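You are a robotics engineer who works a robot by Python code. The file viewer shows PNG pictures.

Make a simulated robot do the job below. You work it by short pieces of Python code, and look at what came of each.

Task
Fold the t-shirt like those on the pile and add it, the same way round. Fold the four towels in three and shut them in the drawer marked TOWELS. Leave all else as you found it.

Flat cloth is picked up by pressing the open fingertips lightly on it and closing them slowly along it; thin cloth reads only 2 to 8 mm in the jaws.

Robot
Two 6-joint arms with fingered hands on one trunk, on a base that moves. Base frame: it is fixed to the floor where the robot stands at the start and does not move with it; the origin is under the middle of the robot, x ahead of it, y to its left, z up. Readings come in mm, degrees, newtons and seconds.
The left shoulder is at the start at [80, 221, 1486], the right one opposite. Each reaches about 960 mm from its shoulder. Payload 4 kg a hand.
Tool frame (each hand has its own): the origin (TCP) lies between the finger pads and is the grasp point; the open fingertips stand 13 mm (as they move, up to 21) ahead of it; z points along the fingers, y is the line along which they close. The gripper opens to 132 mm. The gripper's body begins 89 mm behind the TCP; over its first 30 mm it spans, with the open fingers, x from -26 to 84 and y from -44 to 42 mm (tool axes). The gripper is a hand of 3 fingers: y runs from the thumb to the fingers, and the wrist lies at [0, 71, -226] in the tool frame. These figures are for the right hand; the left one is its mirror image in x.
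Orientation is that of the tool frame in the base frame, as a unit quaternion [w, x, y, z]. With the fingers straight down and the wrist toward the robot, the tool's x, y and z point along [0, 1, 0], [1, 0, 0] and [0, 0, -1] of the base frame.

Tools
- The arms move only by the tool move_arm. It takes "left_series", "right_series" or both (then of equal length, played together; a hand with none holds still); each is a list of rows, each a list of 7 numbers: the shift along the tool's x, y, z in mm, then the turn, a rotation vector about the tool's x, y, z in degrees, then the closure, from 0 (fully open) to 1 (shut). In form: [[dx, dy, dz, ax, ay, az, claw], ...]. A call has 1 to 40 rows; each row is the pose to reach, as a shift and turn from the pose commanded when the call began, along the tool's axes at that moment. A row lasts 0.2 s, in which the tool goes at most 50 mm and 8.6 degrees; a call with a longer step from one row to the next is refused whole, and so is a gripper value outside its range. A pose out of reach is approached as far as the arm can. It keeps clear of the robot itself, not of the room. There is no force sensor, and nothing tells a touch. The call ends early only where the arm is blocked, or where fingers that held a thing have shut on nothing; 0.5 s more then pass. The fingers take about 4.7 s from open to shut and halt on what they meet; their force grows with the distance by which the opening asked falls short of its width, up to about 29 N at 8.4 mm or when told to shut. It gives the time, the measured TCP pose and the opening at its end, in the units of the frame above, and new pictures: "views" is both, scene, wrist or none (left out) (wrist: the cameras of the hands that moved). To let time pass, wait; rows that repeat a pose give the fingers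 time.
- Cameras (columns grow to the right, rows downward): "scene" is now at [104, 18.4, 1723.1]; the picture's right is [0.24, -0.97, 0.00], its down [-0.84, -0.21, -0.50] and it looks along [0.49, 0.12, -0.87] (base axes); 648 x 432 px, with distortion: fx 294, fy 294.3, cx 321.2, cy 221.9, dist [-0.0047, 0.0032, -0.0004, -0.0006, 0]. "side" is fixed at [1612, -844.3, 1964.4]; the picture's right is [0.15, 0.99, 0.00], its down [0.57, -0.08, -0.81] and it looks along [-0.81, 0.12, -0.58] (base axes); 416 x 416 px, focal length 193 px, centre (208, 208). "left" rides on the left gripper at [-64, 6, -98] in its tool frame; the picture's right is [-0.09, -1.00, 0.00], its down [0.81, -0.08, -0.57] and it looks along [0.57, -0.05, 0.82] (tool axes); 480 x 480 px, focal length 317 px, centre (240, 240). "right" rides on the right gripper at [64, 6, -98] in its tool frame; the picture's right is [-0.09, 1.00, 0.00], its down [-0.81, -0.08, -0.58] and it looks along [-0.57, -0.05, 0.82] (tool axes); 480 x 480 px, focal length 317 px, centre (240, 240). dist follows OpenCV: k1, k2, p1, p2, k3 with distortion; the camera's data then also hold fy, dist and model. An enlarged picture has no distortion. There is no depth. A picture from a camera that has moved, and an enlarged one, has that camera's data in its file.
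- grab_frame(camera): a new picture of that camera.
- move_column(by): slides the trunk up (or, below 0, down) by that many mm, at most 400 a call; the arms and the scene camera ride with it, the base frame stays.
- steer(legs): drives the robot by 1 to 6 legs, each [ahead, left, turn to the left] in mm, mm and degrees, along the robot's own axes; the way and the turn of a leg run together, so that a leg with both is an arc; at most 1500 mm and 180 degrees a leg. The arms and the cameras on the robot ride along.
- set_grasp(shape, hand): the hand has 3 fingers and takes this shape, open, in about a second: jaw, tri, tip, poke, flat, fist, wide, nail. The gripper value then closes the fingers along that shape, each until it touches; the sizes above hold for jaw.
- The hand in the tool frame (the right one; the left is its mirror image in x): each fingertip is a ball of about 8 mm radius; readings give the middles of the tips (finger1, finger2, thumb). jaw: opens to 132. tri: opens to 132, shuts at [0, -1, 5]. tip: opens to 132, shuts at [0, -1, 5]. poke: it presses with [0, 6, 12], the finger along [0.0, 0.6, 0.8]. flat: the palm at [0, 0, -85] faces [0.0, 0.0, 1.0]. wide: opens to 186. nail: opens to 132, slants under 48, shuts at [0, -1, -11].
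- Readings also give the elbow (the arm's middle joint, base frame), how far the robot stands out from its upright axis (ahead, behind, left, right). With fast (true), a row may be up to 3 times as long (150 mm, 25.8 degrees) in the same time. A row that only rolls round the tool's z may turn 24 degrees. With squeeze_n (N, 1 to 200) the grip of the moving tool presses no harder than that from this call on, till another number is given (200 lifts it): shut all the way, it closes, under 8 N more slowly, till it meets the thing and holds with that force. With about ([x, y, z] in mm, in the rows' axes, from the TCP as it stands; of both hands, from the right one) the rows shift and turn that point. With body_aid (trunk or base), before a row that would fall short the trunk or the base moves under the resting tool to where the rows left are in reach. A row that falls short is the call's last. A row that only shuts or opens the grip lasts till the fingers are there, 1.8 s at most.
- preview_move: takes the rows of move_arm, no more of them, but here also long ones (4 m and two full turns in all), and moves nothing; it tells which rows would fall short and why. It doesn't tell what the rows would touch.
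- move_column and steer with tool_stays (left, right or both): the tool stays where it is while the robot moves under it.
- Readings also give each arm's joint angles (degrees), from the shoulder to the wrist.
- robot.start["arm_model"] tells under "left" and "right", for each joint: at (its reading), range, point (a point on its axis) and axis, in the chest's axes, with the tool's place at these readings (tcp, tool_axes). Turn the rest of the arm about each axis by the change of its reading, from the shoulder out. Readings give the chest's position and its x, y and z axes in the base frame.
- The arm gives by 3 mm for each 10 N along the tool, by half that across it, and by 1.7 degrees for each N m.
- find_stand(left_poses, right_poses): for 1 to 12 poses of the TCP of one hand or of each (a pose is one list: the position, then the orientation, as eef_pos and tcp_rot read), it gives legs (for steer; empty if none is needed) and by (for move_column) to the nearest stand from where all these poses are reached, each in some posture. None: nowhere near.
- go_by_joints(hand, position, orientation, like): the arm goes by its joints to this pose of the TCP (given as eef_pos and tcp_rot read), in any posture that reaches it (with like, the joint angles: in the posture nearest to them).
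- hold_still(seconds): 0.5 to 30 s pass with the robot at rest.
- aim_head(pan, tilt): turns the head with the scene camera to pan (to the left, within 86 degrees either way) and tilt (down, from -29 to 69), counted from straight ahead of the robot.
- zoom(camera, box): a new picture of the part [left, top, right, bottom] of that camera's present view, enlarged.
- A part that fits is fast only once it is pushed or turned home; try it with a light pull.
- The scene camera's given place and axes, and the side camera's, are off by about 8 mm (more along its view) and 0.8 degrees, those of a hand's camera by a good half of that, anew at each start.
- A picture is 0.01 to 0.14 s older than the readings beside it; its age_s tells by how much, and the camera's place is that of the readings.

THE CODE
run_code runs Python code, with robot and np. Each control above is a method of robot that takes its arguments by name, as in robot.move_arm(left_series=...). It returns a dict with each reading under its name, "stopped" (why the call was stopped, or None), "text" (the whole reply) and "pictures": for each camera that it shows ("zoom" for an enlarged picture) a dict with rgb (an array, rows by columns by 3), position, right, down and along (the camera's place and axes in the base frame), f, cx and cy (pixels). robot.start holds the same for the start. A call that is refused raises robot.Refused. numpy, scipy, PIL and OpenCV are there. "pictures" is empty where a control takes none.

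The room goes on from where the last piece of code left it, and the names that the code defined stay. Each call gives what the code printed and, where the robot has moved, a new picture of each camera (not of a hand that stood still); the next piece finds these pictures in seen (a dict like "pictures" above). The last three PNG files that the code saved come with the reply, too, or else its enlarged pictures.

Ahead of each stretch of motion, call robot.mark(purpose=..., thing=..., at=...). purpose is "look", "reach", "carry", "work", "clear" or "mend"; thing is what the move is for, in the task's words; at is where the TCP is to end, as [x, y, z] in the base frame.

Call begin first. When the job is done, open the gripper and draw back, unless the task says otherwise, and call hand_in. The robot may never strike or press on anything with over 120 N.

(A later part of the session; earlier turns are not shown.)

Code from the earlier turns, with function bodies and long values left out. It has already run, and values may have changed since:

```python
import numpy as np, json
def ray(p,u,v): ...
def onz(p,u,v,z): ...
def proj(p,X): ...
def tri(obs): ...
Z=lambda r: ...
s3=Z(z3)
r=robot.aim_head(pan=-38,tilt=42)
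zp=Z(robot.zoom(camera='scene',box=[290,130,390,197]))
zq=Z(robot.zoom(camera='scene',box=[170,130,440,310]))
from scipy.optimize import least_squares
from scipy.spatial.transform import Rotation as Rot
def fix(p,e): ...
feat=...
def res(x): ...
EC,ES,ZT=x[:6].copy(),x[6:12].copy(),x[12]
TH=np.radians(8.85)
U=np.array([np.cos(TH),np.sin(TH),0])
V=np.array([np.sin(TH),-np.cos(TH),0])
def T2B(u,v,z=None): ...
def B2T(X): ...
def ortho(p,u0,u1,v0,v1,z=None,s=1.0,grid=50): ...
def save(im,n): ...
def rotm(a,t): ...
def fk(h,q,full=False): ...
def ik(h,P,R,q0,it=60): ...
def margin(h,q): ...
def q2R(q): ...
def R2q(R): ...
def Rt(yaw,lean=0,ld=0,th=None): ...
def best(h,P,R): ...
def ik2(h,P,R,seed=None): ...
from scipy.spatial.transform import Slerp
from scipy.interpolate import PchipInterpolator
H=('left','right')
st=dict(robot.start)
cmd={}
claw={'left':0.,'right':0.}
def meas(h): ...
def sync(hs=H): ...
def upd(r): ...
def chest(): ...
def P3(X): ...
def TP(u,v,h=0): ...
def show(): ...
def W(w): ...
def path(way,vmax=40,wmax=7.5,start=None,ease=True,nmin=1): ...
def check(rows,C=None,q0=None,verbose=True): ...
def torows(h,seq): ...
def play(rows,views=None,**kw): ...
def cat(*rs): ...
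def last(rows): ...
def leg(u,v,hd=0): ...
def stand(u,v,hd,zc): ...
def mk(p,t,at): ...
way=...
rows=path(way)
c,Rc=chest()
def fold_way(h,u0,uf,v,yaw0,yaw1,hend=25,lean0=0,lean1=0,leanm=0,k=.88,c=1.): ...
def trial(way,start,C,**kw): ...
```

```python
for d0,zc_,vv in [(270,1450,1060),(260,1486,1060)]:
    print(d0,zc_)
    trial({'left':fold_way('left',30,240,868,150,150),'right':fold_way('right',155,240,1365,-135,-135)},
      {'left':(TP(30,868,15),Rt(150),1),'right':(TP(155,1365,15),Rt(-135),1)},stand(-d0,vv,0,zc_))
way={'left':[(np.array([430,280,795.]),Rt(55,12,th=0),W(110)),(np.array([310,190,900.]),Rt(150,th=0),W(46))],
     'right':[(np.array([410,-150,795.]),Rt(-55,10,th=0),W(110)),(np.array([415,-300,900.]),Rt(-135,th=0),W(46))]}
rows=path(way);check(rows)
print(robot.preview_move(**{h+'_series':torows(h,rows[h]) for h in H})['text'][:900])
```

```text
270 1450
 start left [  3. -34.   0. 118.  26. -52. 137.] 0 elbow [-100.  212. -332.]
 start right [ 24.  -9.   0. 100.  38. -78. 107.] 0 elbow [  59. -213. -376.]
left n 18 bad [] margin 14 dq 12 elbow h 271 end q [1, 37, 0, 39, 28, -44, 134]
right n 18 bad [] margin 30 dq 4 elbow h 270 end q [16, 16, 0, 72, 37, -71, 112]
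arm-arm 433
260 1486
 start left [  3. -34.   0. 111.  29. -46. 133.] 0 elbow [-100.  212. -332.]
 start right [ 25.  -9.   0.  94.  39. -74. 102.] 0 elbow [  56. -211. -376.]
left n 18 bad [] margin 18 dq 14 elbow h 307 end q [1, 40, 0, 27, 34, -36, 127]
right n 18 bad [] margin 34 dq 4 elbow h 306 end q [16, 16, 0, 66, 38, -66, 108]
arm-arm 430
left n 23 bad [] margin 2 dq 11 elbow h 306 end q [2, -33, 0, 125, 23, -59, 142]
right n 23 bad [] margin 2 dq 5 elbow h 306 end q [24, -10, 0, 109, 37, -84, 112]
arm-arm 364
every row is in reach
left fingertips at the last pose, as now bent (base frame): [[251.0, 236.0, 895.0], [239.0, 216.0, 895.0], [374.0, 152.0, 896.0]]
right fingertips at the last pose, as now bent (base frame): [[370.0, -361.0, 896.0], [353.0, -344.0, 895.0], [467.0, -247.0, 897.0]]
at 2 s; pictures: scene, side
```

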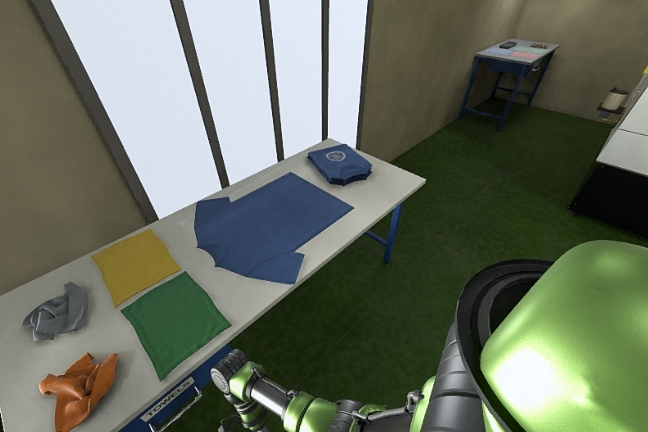

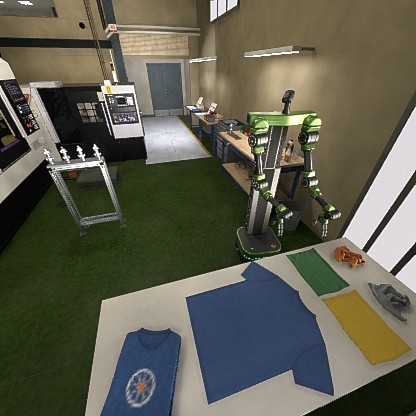

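```python
mk('reach','t-shirt',TP(35,868,95))
r=play(rows);show()
r=upd(robot.steer(legs=[leg(-260,1060)]));sync();S2=r['pictures']['scene']
r=upd(robot.aim_head(pan=0,tilt=58));S3=r['pictures']['scene'];show()
WL=robot.grab_frame(camera='left')['pictures']['left'];WR=robot.grab_frame(camera='right')['pictures']['right']
save(ortho(fix(S3,EC),-80,820,600,1950,s=.9),'o2.png')
```

```text
left uvh [-329.6  221.8   97.7] err [-1.5 -0.9  0.6] w 45.4 tips [[-11.2, 30.2, 4.9], [12.3, 31.2, 5.2], [-0.8, -33.0, 3.5]] q [1, -34, 0, 126, 23, -58, 143]
right uvh [-300.1  721.7   97.5] err [-0.5 -0.3  0.4] w 44.6 tips [[12.6, 29.5, 6.4], [-11.8, 30.8, 5.6], [0.4, -33.0, 3.5]] q [25, -11, 0, 110, 38, -84, 111]
robot uv [-665.  364.] hd -8.8 chest 1485.5 t 7.6
left uvh [ 50.1 865.8  97.3] err [ 0.7 -0.9  0. ] w 45.4 tips [[-11.2, 30.2, 4.9], [12.3, 31.2, 5.2], [-0.8, -33.0, 3.5]] q [1, -34, 0, 126, 23, -58, 143]
right uvh [ 158.3 1354.9   97.8] err [ 0.8 -0.8 -0.6] w 44.6 tips [[12.6, 29.5, 6.4], [-11.8, 30.8, 5.6], [0.4, -33.0, 3.5]] q [25, -11, 0, 110, 38, -84, 111]
robot uv [-255. 1059.] hd 0.5 chest 1485.5 t 13.6
at 14 s; pictures: scene, right, left, side, o2.png
```

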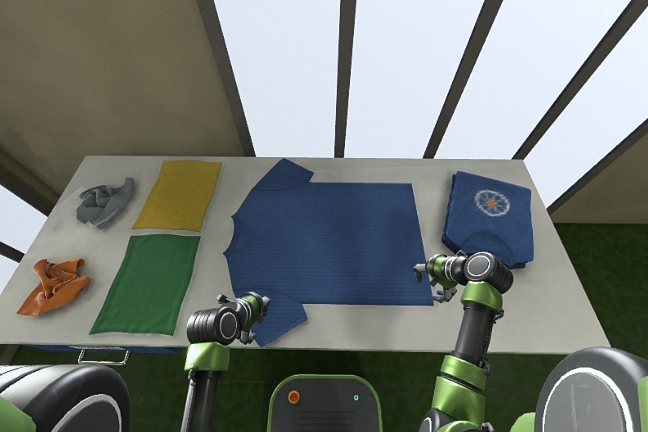

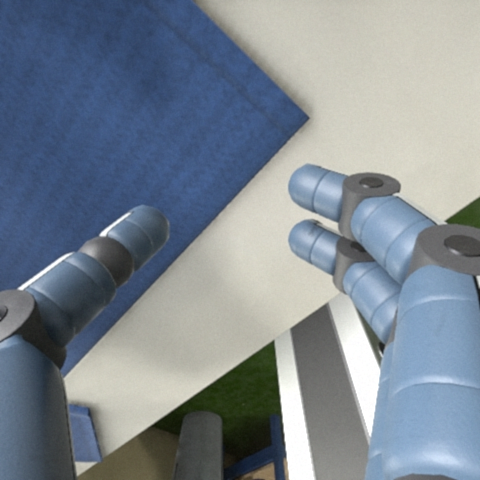

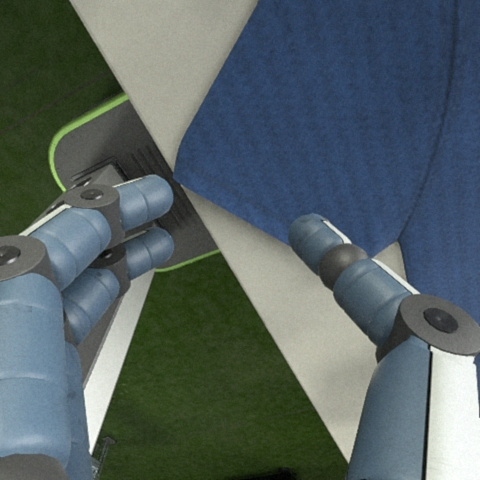

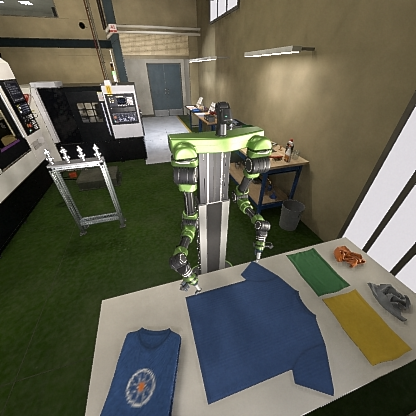

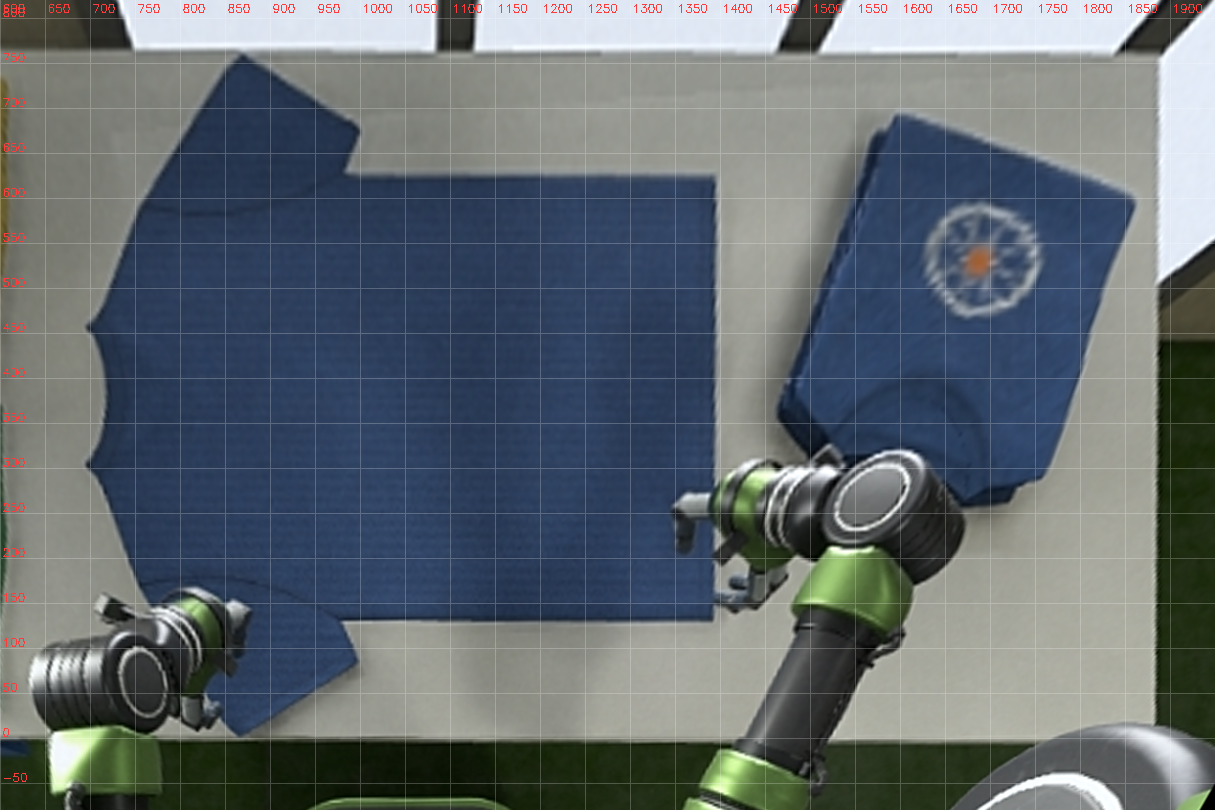

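```python
a1=Z(robot.zoom(camera='scene',box=[200,140,470,360]));a2=Z(robot.zoom(camera='scene',box=[410,140,630,360]));a3=Z(robot.zoom(camera='scene',box=[0,140,240,380]))
print(a1['rgb'].shape,a2['rgb'].shape,a3['rgb'].shape)
for z in (-10,0,10):
    print(z,P3(onz(WR,310,118,ZT+2+z)).round(0),P3(onz(WL,173,177,ZT+2+z)).round(0),P3(onz(WL,400,241,ZT+2+z)).round(0))
for h,p in (('left',WL),('right',WR)):
    P,R=meas(h);print(h,proj(p,[P+R@np.array(t) for t in st[h+'_fingertips']]).round(0))
```

```text
(436, 648, 3) (436, 648, 3) (436, 648, 3)
-10 [ 134. 1392.   -8.] [ -2. 870.  -8.] [132. 988.  -8.]
0 [ 137. 1393.    2.] [  2. 866.   2.] [129. 979.   2.]
10 [ 140. 1393.   12.] [  6. 863.  12.] [126. 970.  12.]
left [[157. 192.]
 [158. 245.]
 [326. 232.]]
right [[320. 182.]
 [320. 239.]
 [155. 229.]]
at 14 s; pictures: 027_zoom.png, 028_zoom.png, 029_zoom.png
```

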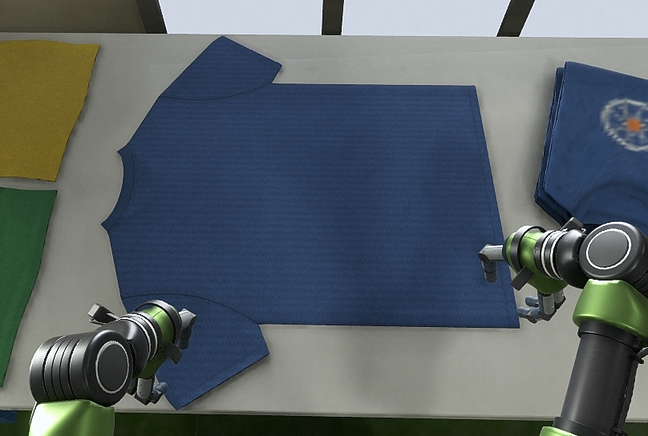

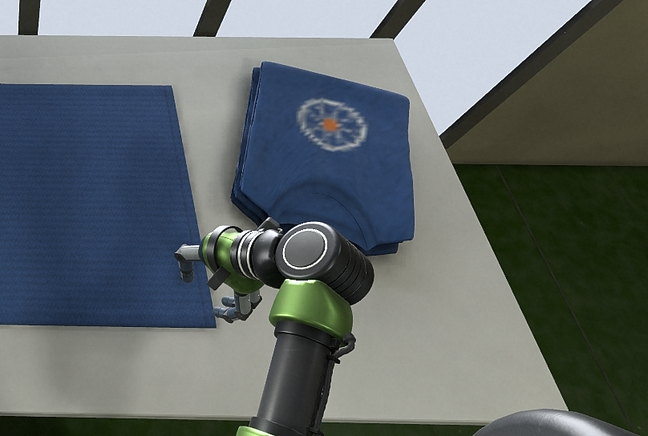

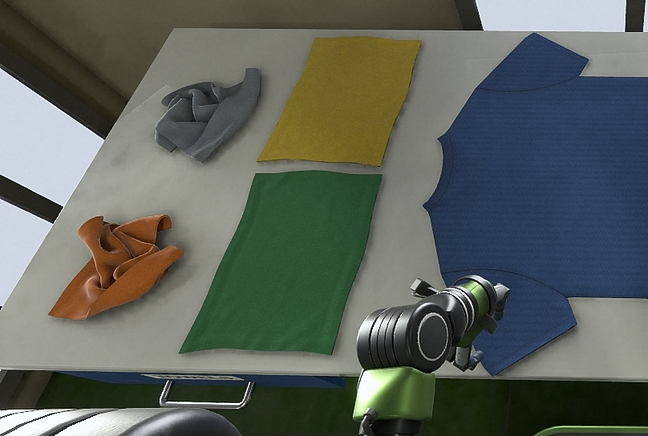

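```python
add={'hemN':[('c',a1,519,327),('r',WR,310,118)],'hemF':[('c',a1,475,86)],'slNt':[('c',a1,177,409),('l',WL,173,178)],'slNb':[('c',a1,269,354)],'apN':[('c',a1,261,324),('l',WL,400,241)],
'slFt':[('c',a1,222,36)],'slFb':[('c',a1,282,65)],'colN':[('c',a1,102,224)],'colF':[('c',a1,117,151)],
'gNL':[('c',a3,179,353)],'gNR':[('c',a3,333,354)],'gFR':[('c',a3,382,175)],'gFL':[('c',a3,256,173)],'yNR':[('c',a3,381,166)],'yNL':[('c',a3,257,161)],'yFR':[('c',a3,421,40)],'yFL':[('c',a3,315,37)]}
for n in add: feat[n]+=add[n]
feat['tFL']=[('c',s3,189,28),('c',a3,174,28)];feat['tFR']=[('c',zq,381,22),('c',a2,393,39)]
names=list(feat)
def res(x):
    E={'c':x[:6],'s':x[6:12],'l':x[13:19],'r':x[19:25]};zt=x[12];r=[]
    for i,n in enumerate(names):
        X=[x[25+2*i],x[26+2*i],zt+(0 if n[0]=='t' else 3)]
        for k,p,u,v in feat[n]:
            r+=list((proj(fix(p,E[k]),X)[0]-[u,v])/1.0)
    r+=list(x[:12]/np.array([5,5,8,.5,.5,.5]*2))+list(x[13:25]/np.array([2.5,2.5,4,.3,.3,.3]*2))
    return np.array(r)
x0=np.r_[EC,ES,ZT,np.zeros(12),np.concatenate([onz(feat[n][0][1],*feat[n][0][2:],805)[:2] for n in names])]
sol=least_squares(res,x0);x=sol.x
print(x[:6],x[6:12],x[12],x[13:25],np.sqrt(np.mean(sol.fun**2)),np.sqrt(np.diag(np.linalg.inv(sol.jac.T@sol.jac)))[12])
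EC,ES,ZT=x[:6].copy(),x[6:12].copy(),x[12];EH={'left':x[13:19].copy(),'right':x[19:25].copy()}
for i,n in enumerate(names):print(n,B2T(x[25+2*i:27+2*i]).round(0))
zpf=fix(zp,EC);a2f=fix(a2,EC);zrf=fix(Z(robot.zoom(camera='side',box=[90,316,190,416])),ES)
for n,o in [('farL',[(zpf,115,151),(a2f,262,62)]),('farR',[(zpf,358,90),(a2f,409,97)]),('shR',[(zpf,534,231),(a2f,414,238),(zrf,157,71)]),('shL',[(zpf,262,311),(a2f,241,190),(zrf,373,78)]),('dot',[(zpf,295,173),(a2f,330,124),(zrf,213,295)]),('colL',[(zpf,354,324),(zrf,332,49)]),('colR',[(zpf,500,281),(zrf,217,46)])]:
    X,e=tri(o);print(n,P3(X).round(0),e)
```

```text
[-4.945 -5.632  6.515  0.247 -0.636 -0.267] [-3.448  2.009  2.039 -0.507 -0.401  0.103] 797.3012170128303 [ 1.221 -1.916 -2.342  0.087  0.061  0.164  2.614  0.014 -1.488  0.01
  0.132  0.049] 0.5834686360113921 2.9139914908771094
hemN [ 133. 1395.]
hemF [ 627. 1400.]
slNt [  3. 866.]
slNb [ 87. 999.]
apN [133. 982.]
slFt [762. 871.]
slFb [ 679. 1004.]
colN [305. 695.]
colF [461. 696.]
tNR [  -2. 1892.]
tNL [ 4. -1.]
gNL [ 32. 344.]
gNR [ 34. 598.]
gFR [372. 602.]
gFL [372. 350.]
yNR [394. 594.]
yNL [402. 340.]
yFR [736. 608.]
yFL [742. 355.]
tFL [772.   0.]
tFR [ 763. 1894.]
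farL [ 647. 1568.   52.] [0.4, 0.4]
farR [ 562. 1827.   50.] [1.2, 1.2]
shR [ 265. 1723.   56.] [1.5, 1.5, 1.2]
shL [ 353. 1464.   54.] [5.1, 0.7, 5.7]
dot [ 499. 1662.   47.] [0.5, 1.9, 1.7]
colL [ 297. 1512.   42.] [0.7, 0.7]
colR [ 248. 1654.   41.] [0.3, 0.3]
at 14 s; pictures: 030_zoom.png
```

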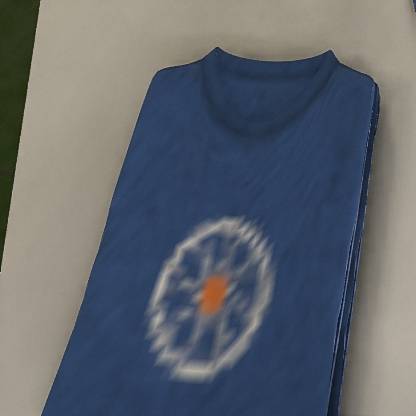

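```python
def ydir(yaw): a=TH+np.radians(yaw);return np.array([np.cos(a),np.sin(a),0])
yl,yr=160,-170
w0=34;hd=(w0+17)/2
FL=TP(3,866)-ydir(yl)*15+V*2; FR=TP(137,1374)
PL=FL-ydir(yl)*hd;PR=FR-ydir(yr)*hd
up=np.array([0,0,1.])
way={'left':[(PL+up*22,Rt(yl),W(w0))],'right':[(PR+up*22,Rt(yr),W(w0))]}
rows=path(way,vmax=25);check(rows)
print(robot.preview_move(**{h+'_series':torows(h,rows[h]) for h in H})['text'][:300])
trial({'left':fold_way('left',60,244,878,yl,yl),'right':fold_way('right',185,244,1368,yr,yr)},
      {'left':(TP(60,878,15),Rt(yl),1),'right':(TP(185,1368,15),Rt(yr),1)},chest())
```

```text
left n 7 bad [] margin 11 dq 4 elbow h 352 end q [-8, -33, 0, 111, 12, -40, 161]
right n 7 bad [] margin 32 dq 6 elbow h 313 end q [21, -13, 0, 98, 25, -52, 140]
arm-arm 426
every row is in reach
left fingertips at the last pose, as now bent (base frame): [[749.0, -389.0, 814.0], [744.0, -413.0, 814.0], [808.0, -413.0, 815.0]]
right fingertips at the last pose, as now bent (base frame): [[947.0, -891.0, 813.0], [940.0, -868.0, 813.0], [1002.0, -860.0, 815.0]]
 start left [ -6. -30.   0. 108.  14. -41. 158.] 0 elbow [ -75.  236. -344.]
 start right [ 20. -10.   0.  94.  24. -51. 141.] 0 elbow [  53. -213. -376.]
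left n 16 bad [] margin 8 dq 12 elbow h 312 end q [-2, 31, 0, 41, 20, -36, 149]
right n 16 bad [] margin 22 dq 3 elbow h 311 end q [14, 8, 0, 77, 20, -49, 148]
arm-arm 434
at 14 s; pictures: scene, side
```

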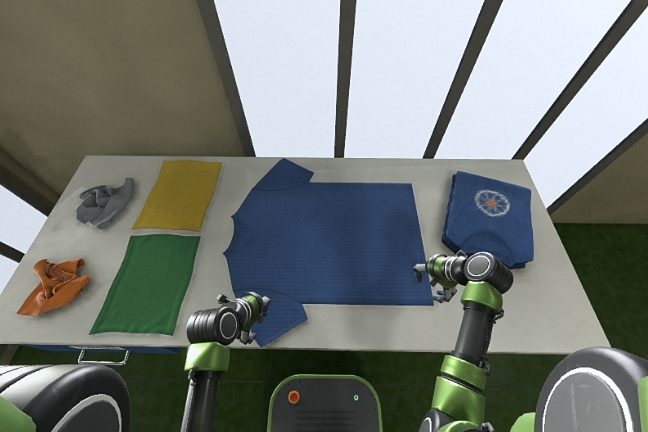

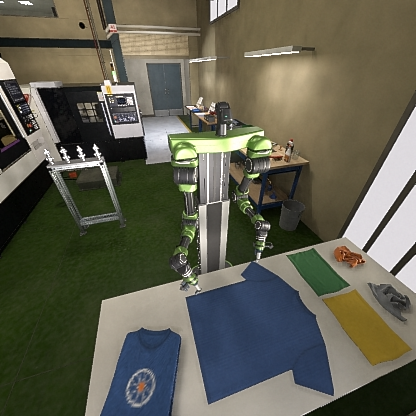

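```python
mk('reach','t-shirt',PL+up*14)
r=play(rows,views='wrist');show()
WL2,WR2=r['pictures']['left'],r['pictures']['right']
```

```text
left uvh [ 41.1 882.3  22.5] err [ 0.2 -0.5  0.5] w 34.9 tips [[-11.6, 24.9, 4.5], [11.7, 25.2, 5.1], [0.6, -25.9, 4.2]] q [-9, -33, 0, 112, 11, -40, 162]
right uvh [ 162.9 1370.1   21.8] err [ 0.8 -0.4 -0.2] w 35.3 tips [[11.8, 24.9, 4.3], [-12.1, 24.8, 4.9], [-0.5, -26.0, 3.6]] q [22, -13, 0, 98, 26, -52, 138]
robot uv [-255. 1059.] hd 0.5 chest 1485.6 t 15.4
at 15 s; pictures: scene, right, left, side
```

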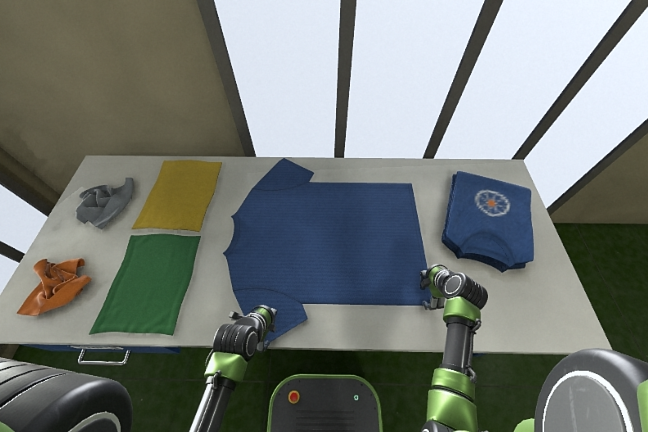

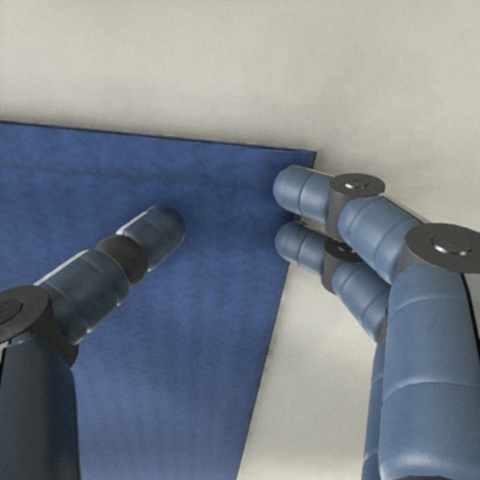

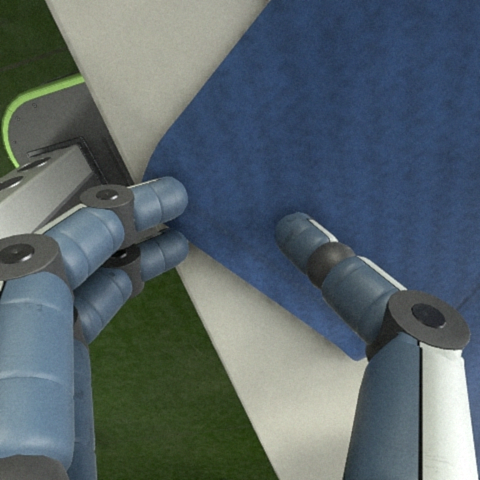

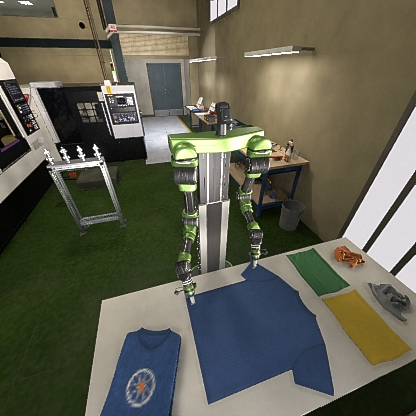

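```python
X,e=tri([(fix(WR,EH['right']),310,118),(fix(WR2,EH['right']),316,151)]);print(P3(X),e)
def down(dz,hs=H):
    return play({h:[(cmd[h][0]-up*dz*f,cmd[h][1],claw[h]) for f in (.5,1)] for h in hs})
r=down(8);show()
```

```text
[ 132.618 1394.752    1.273] [0.2, 0.2]
left uvh [ 41.4 882.4  18.2] err [ 0.5 -0.5  4.2] w 35.6 tips [[-11.6, 24.9, 4.5], [11.7, 25.2, 5.1], [0.6, -25.9, 4.2]] q [-9, -33, 0, 111, 12, -39, 162]
right uvh [ 162.7 1370.1   18. ] err [ 0.7 -0.5  4. ] w 34.9 tips [[11.8, 24.9, 4.3], [-12.1, 24.8, 4.9], [0.4, -24.7, 3.6]] q [22, -13, 0, 97, 26, -51, 138]
robot uv [-255. 1059.] hd 0.5 chest 1485.9 t 16.4
at 16 s; pictures: scene, right, left, side
```

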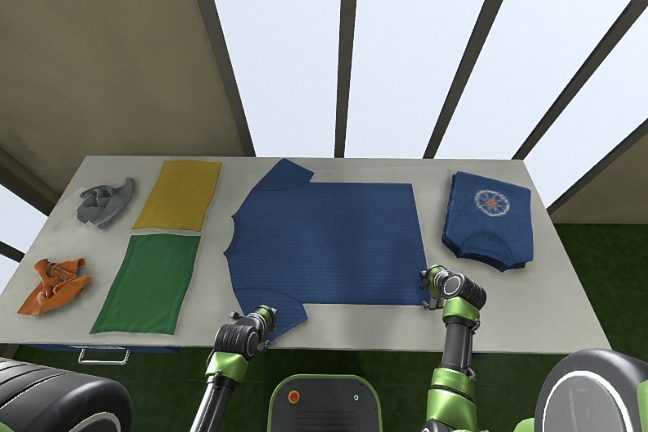

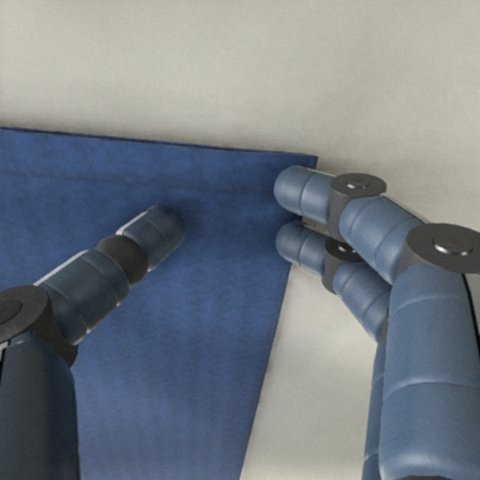

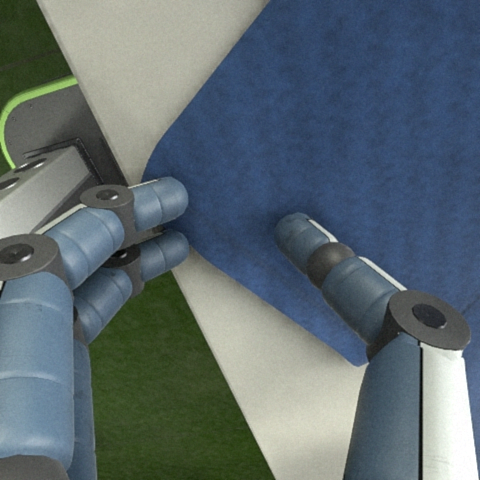

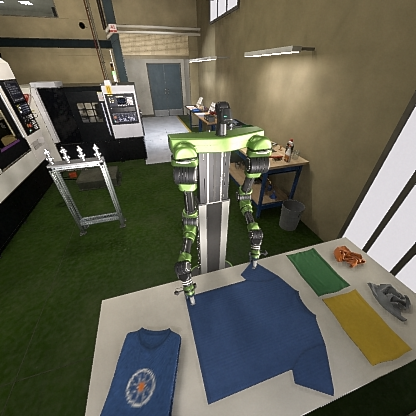

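```python
def pinch_rows(start,hs,dz=0,keep=-1,wend=0,step=4.4,extra=2):
    """close slowly; keep=-1: thumb stays put, +1: fingers stay put, 0: symmetric"""
    out={};n=int(np.ceil(max((1-start[h][2])*132-wend for h in hs)/step))
    for h in hs:
        P,R,c=start[h];w=(1-c)*132;k=keep[h] if isinstance(keep,dict) else keep;seq=[]
        for i in range(1,n+1):
            f=i/n;wi=w+(wend-w)*f;yv=R[:,1].copy();yv[2]=0
            seq.append((P+k*yv*min(w-wi,w-4)/2+up*dz*min(1,3*f),R,W(wi)))
        out[h]=seq+[seq[-1]]*extra
    return out
now=lambda hs=H:{h:(*cmd[h],claw[h]) for h in hs}
mk('work','t-shirt',cmd['left'][0])
r=play(pinch_rows(now(),H,dz=2));show()
```

```text
left uvh [ 55.4 887.7  16.1] err [ 0.3 -0.7  0.1] w 5.0 tips [[-12.2, 4.4, 3.3], [12.6, 4.4, 1.9], [0.0, -0.8, -3.0]] q [-10, -30, 0, 109, 10, -40, 164]
right uvh [ 177.  1368.1   16.1] err [ 0.3 -1.1  0.1] w 9.7 tips [[11.1, 8.2, 3.3], [-11.6, 8.4, 2.6], [0.0, -4.3, -0.7]] q [20, -11, 0, 96, 25, -51, 140]
robot uv [-255. 1059.] hd 0.5 chest 1485.5 t 18.9
at 19 s; pictures: scene, right, left, side
```

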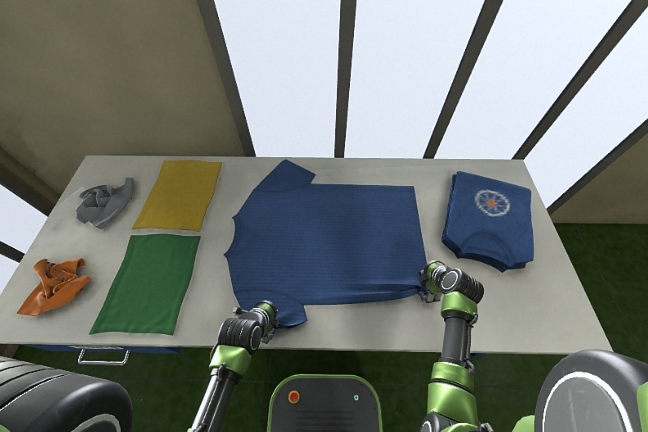

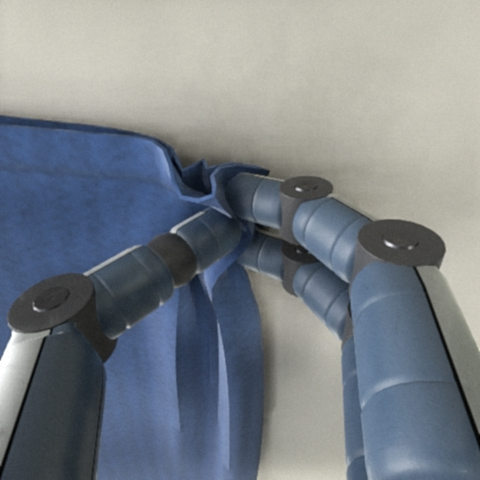

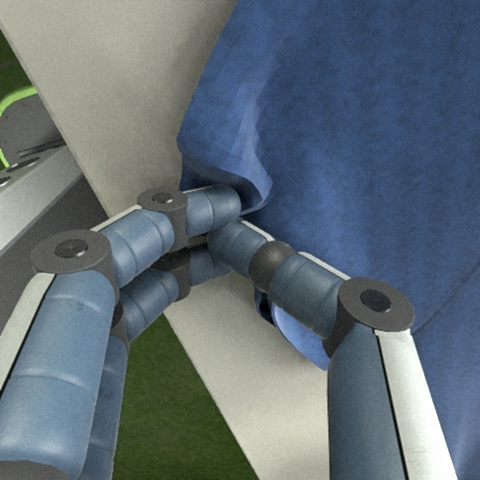

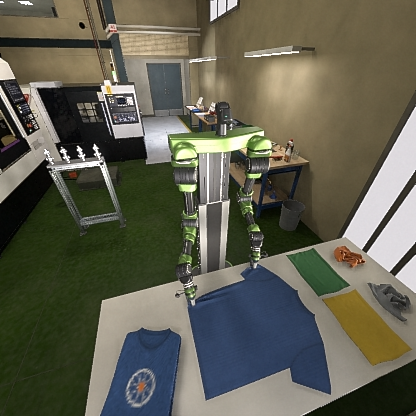

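```python
def top(u0=-80,u1=820,v0=600,v1=1950,s=.9,box=None,z=None,name='o2.png',cam='scene',grid=50):
    p=robot.grab_frame(camera=cam)['pictures'][cam];E=EC if cam=='scene' else ES
    c_=proj(fix(p,E),[TP(a,b) for a in (u0,u1) for b in (v0,v1)]);h_,w_=p['rgb'].shape[:2]
    b=[max(0,c_[:,0].min()),max(0,c_[:,1].min()),min(w_,c_[:,0].max()),min(h_,c_[:,1].max())]
    p=fix(Z(robot.zoom(camera=cam,box=[int(a) for a in b])),E)
    save(ortho(p,u0,u1,v0,v1,z=z,s=s,grid=grid),name);return p
mk('work','t-shirt',TP(430,885,35))
way={'left':[(TP(75,888,75),Rt(yl),1)],'right':[(TP(182,1370,45),Rt(yr),1)]}
r=play(path(way,vmax=20));show()
p=top(-50,800,650,1450,1)
```

```text
left uvh [ 75.1 888.6  74.4] err [ 0.2 -0.6 -0.6] w 4.3 tips [[-12.2, 4.4, 3.3], [12.2, 3.6, 1.5], [0.0, -0.8, -3.0]] q [-9, -30, 0, 119, 9, -50, 166]
right uvh [ 182.9 1371.    44.1] err [ 1.  -0.8 -0.9] w 9.4 tips [[11.1, 8.2, 3.3], [-11.6, 8.4, 2.6], [0.0, -4.3, -0.7]] q [21, -11, 0, 100, 24, -56, 142]
robot uv [-255. 1059.] hd 0.5 chest 1485.5 t 20.6
at 21 s; pictures: scene, right, left, side, o2.png
```

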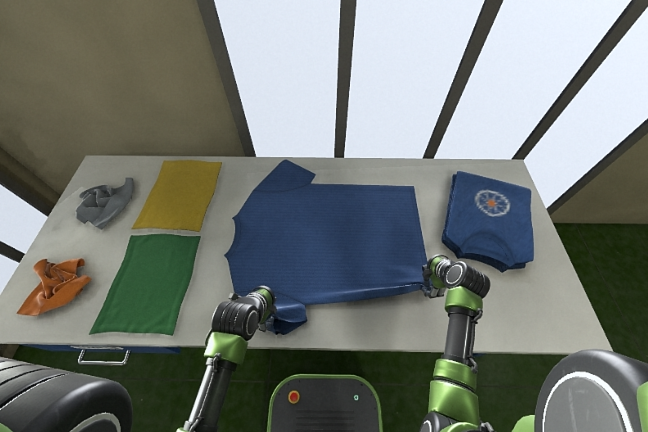

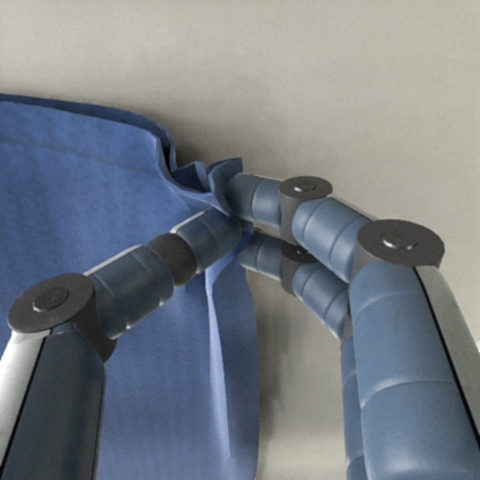

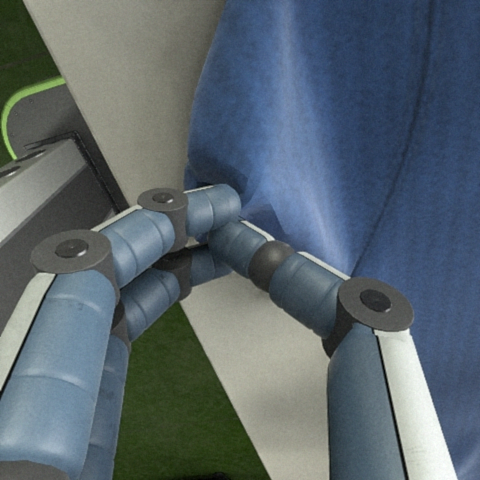

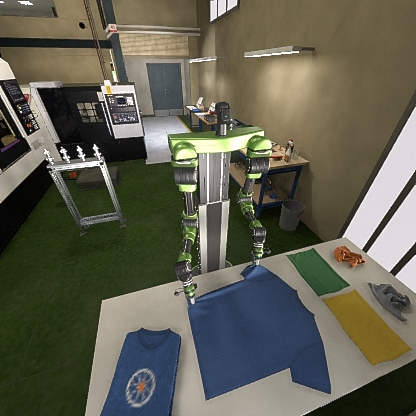

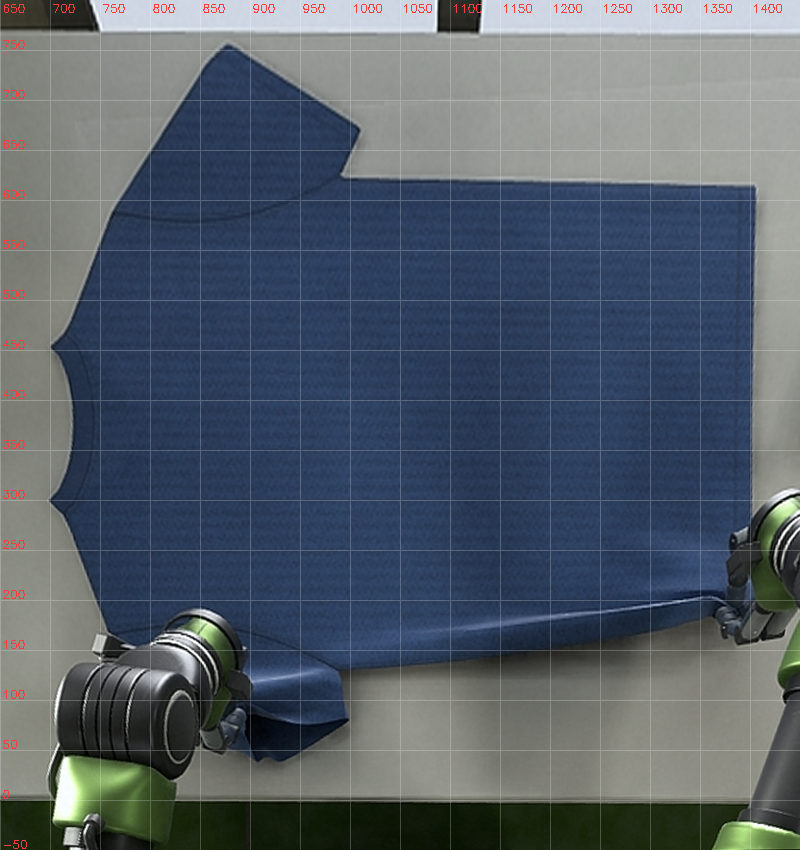

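```python
way={'left':[(TP(140,888,145),Rt(152),1),(TP(235,888,172),Rt(150),1),(TP(330,888,140),Rt(150),1)],
     'right':[(TP(202,1371,64),Rt(yr),1),(TP(236,1372,76),Rt(yr),1),(TP(275,1372,66),Rt(yr),1)]}
rows=path(way,vmax=25);ok,_=check(rows)
if ok: r=play(rows);show();p=top(-50,800,650,1450,1);robot.zoom(camera='side',box=[170,240,350,416])
```

```text
left n 14 bad [] margin 8 dq 5 elbow h 312 end q [-2, 11, 0, 92, 19, -67, 150]
right n 14 bad [] margin 23 dq 2 elbow h 311 end q [16, 3, 0, 90, 19, -57, 149]
arm-arm 431
left uvh [330.4 889.3 139.8] err [ 0.6 -1.2 -0.2] w 4.3 tips [[-12.2, 4.4, 3.3], [12.2, 3.6, 1.5], [0.0, -0.8, -3.0]] q [-3, 10, 0, 93, 19, -68, 151]
right uvh [ 275.8 1373.1   65.6] err [ 1.  -0.9 -0.4] w 9.4 tips [[11.1, 8.2, 3.3], [-11.6, 8.4, 2.6], [0.0, -4.3, -0.7]] q [16, 2, 0, 90, 20, -57, 148]
robot uv [-255. 1059.] hd 0.5 chest 1485.5 t 23.9
at 24 s; pictures: scene, right, left, side, o2.png
```

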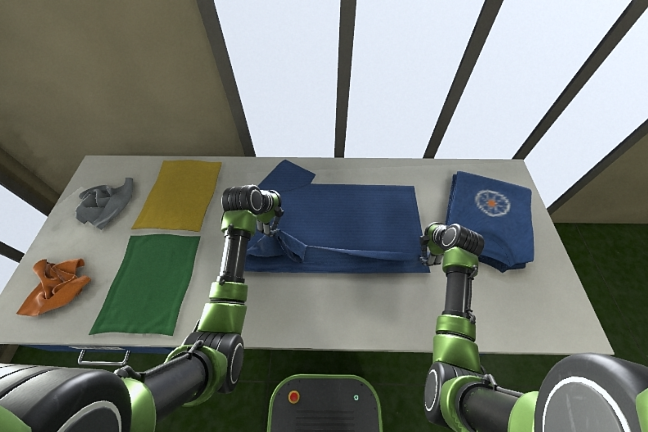

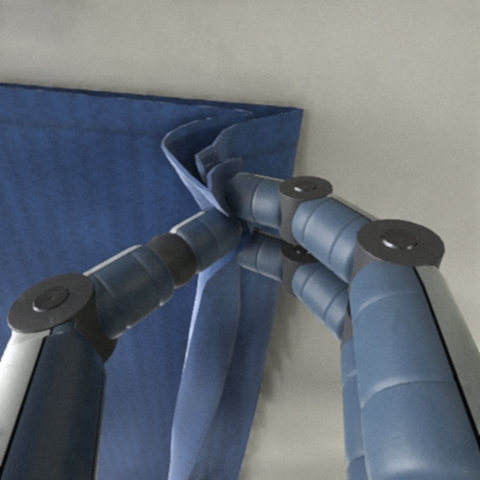

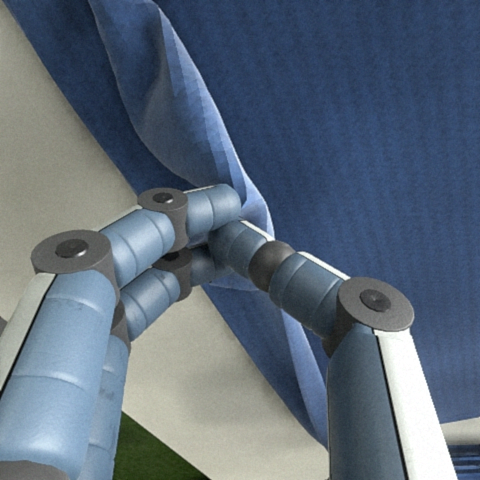

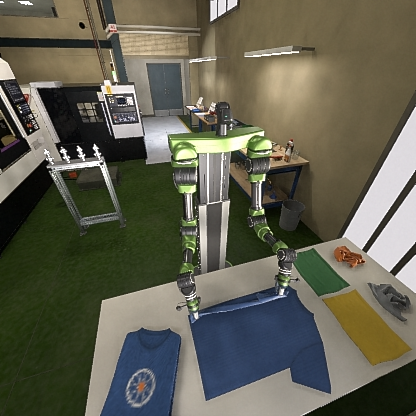

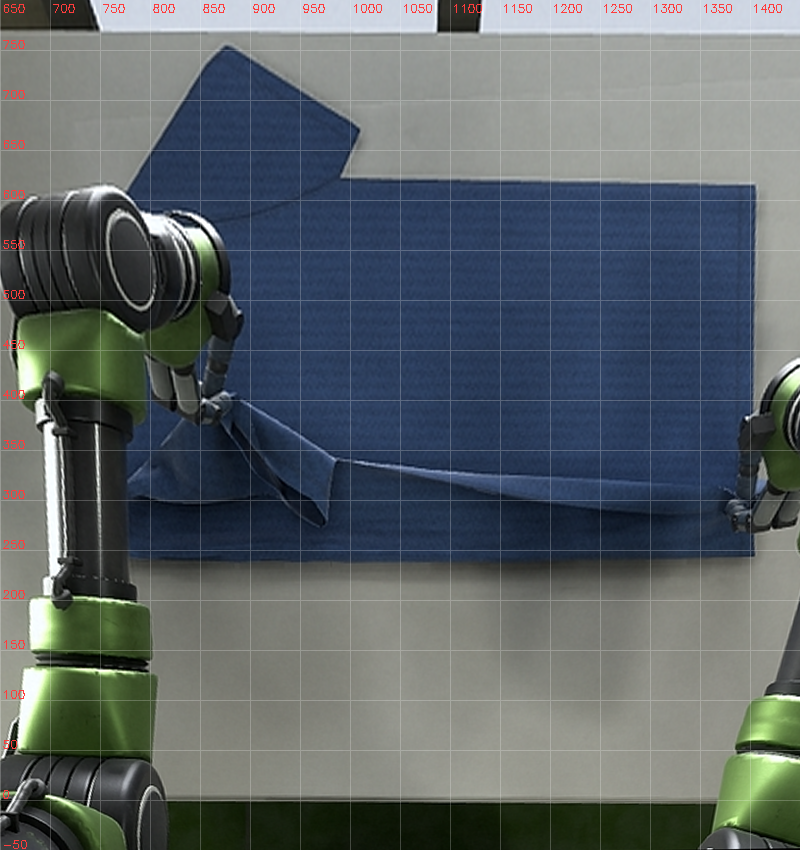

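```python
way={'left':[(TP(375,888,95),Rt(150,-4),1),(TP(408,886,38),Rt(150,-8),1)],
     'right':[(TP(291,1373,52),Rt(yr,-14),1),(TP(304,1374,33),Rt(yr,-28),1)]}
rows=path(way,vmax=25);ok,_=check(rows)
if ok: r=play(rows);show();p=top(-50,800,650,1450,1);robot.zoom(camera='side',box=[170,240,350,416])
```

```text
left n 8 bad [] margin 22 dq 9 elbow h 329 end q [-2, 33, 0, 41, 24, -49, 141]
right n 8 bad [] margin 15 dq 8 elbow h 316 end q [12, 28, 0, 50, 9, -68, 157]
arm-arm 442
left uvh [408.6 887.2  37.5] err [ 0.7 -1.1 -0.5] w 4.3 tips [[-12.2, 4.4, 3.3], [12.2, 3.6, 1.5], [0.0, -0.8, -3.0]] q [-2, 32, 0, 44, 24, -50, 142]
right uvh [ 304.5 1374.9   32.9] err [ 0.6 -0.8 -0.1] w 9.4 tips [[11.1, 8.2, 3.3], [-11.6, 8.4, 2.6], [0.0, -4.3, -0.7]] q [12, 27, 0, 51, 10, -68, 157]
robot uv [-255. 1059.] hd 0.5 chest 1485.5 t 26.7
at 27 s; pictures: scene, right, left, side, o2.png
```

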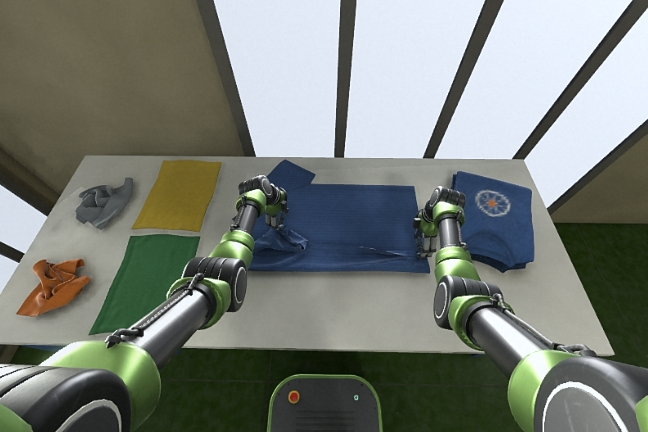

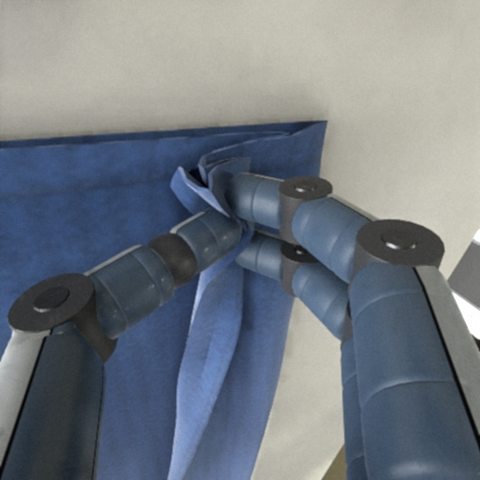

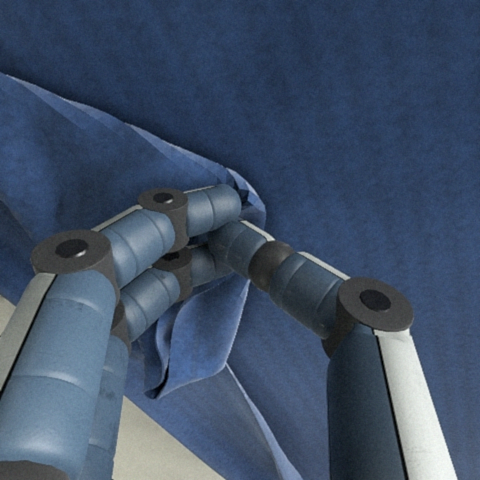

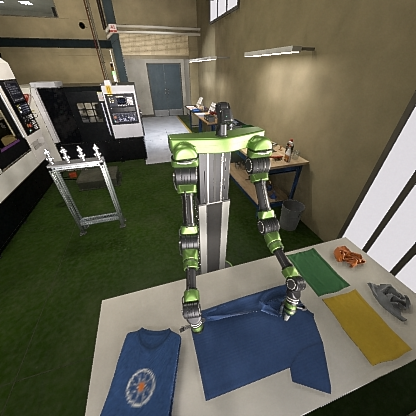

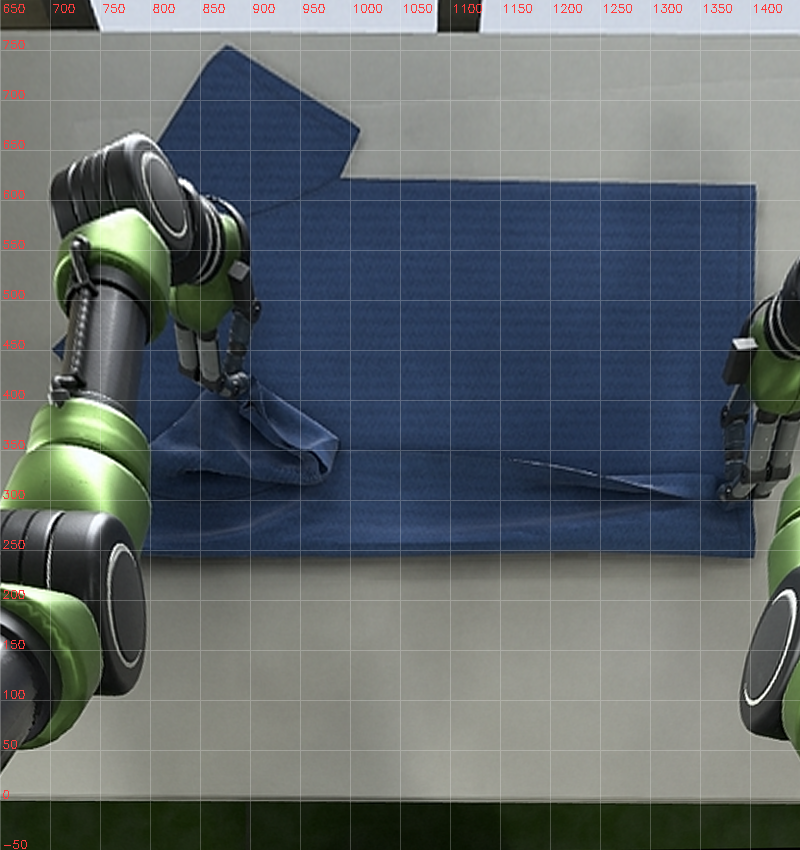

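```python
mk('clear','t-shirt',TP(470,880,120))
r1=path({'left':[(TP(414,886,37),Rt(150,-8),W(24))],'right':[(TP(311,1374,33),Rt(yr,-28),W(26))]},ease=False,nmin=5)
r2=path({'left':[(TP(455,884,36),Rt(150,2),W(34)),(TP(490,882,44),Rt(150,10),W(34)),(TP(500,880,110),Rt(150,10),W(34))],
         'right':[(TP(345,1374,31),Rt(yr,-14),W(34)),(TP(385,1374,36),Rt(yr,-4),W(34)),(TP(420,1374,110),Rt(yr+8,0),W(34))]},vmax=20,start=last(r1))
rows=cat(r1,r2);ok,_=check(rows)
if ok: r=play(rows);show();p=top(-50,800,650,1450,1);robot.zoom(camera='side',box=[170,240,350,416])
```

```text
left n 16 bad [] margin 23 dq 7 elbow h 396 end q [-1, 35, 0, 48, 29, -40, 134]
right n 16 bad [] margin 15 dq 4 elbow h 361 end q [13, 26, 0, 65, 23, -57, 143]
arm-arm 442
left uvh [500.7 881.4 109. ] err [ 0.9 -1.3 -1. ] w 33.1 tips [[-11.7, 25.2, 4.8], [11.7, 24.7, 4.8], [0.2, -26.6, 3.5]] q [-1, 34, 0, 50, 28, -41, 135]
right uvh [ 421.2 1375.4  109.2] err [ 1.4 -1.2 -0.8] w 32.4 tips [[11.9, 25.3, 5.8], [-12.3, 25.1, 5.4], [-0.2, -25.0, 3.9]] q [13, 26, 0, 66, 23, -58, 143]
robot uv [-255. 1059.] hd 0.5 chest 1485.5 t 31.6
at 32 s; pictures: scene, right, left, side, o2.png
```

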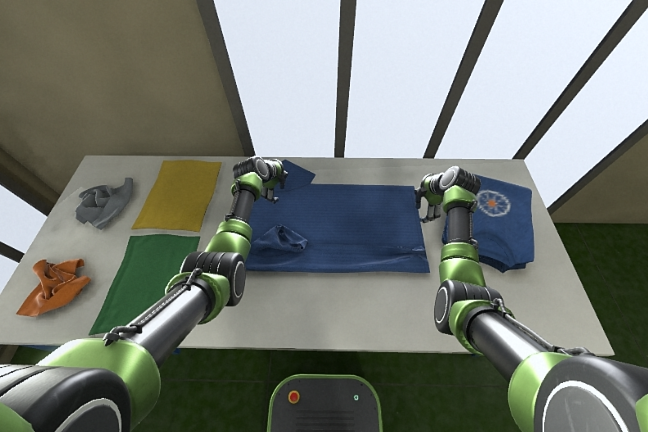

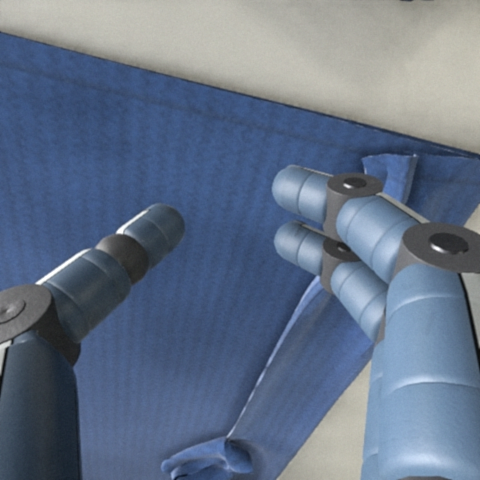

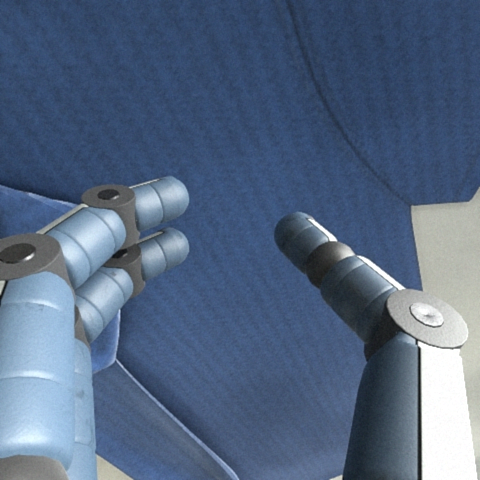

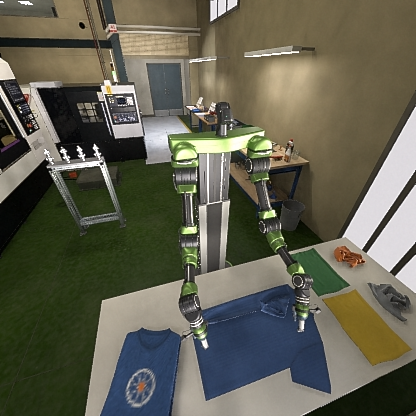

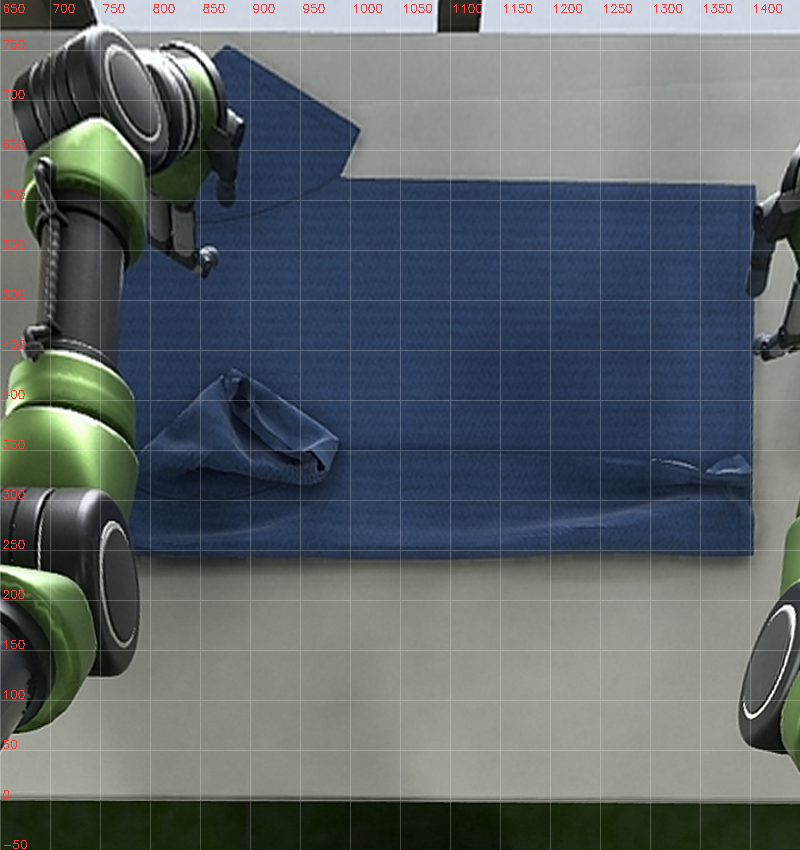

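```python
b1=Z(robot.zoom(camera='scene',box=[235,210,335,285]));b2=Z(robot.zoom(camera='side',box=[245,275,315,345]));b3=Z(robot.zoom(camera='side',box=[185,290,255,360]))
```

```text
at 32 s; pictures: 058_zoom.png, 059_zoom.png, 060_zoom.png
```

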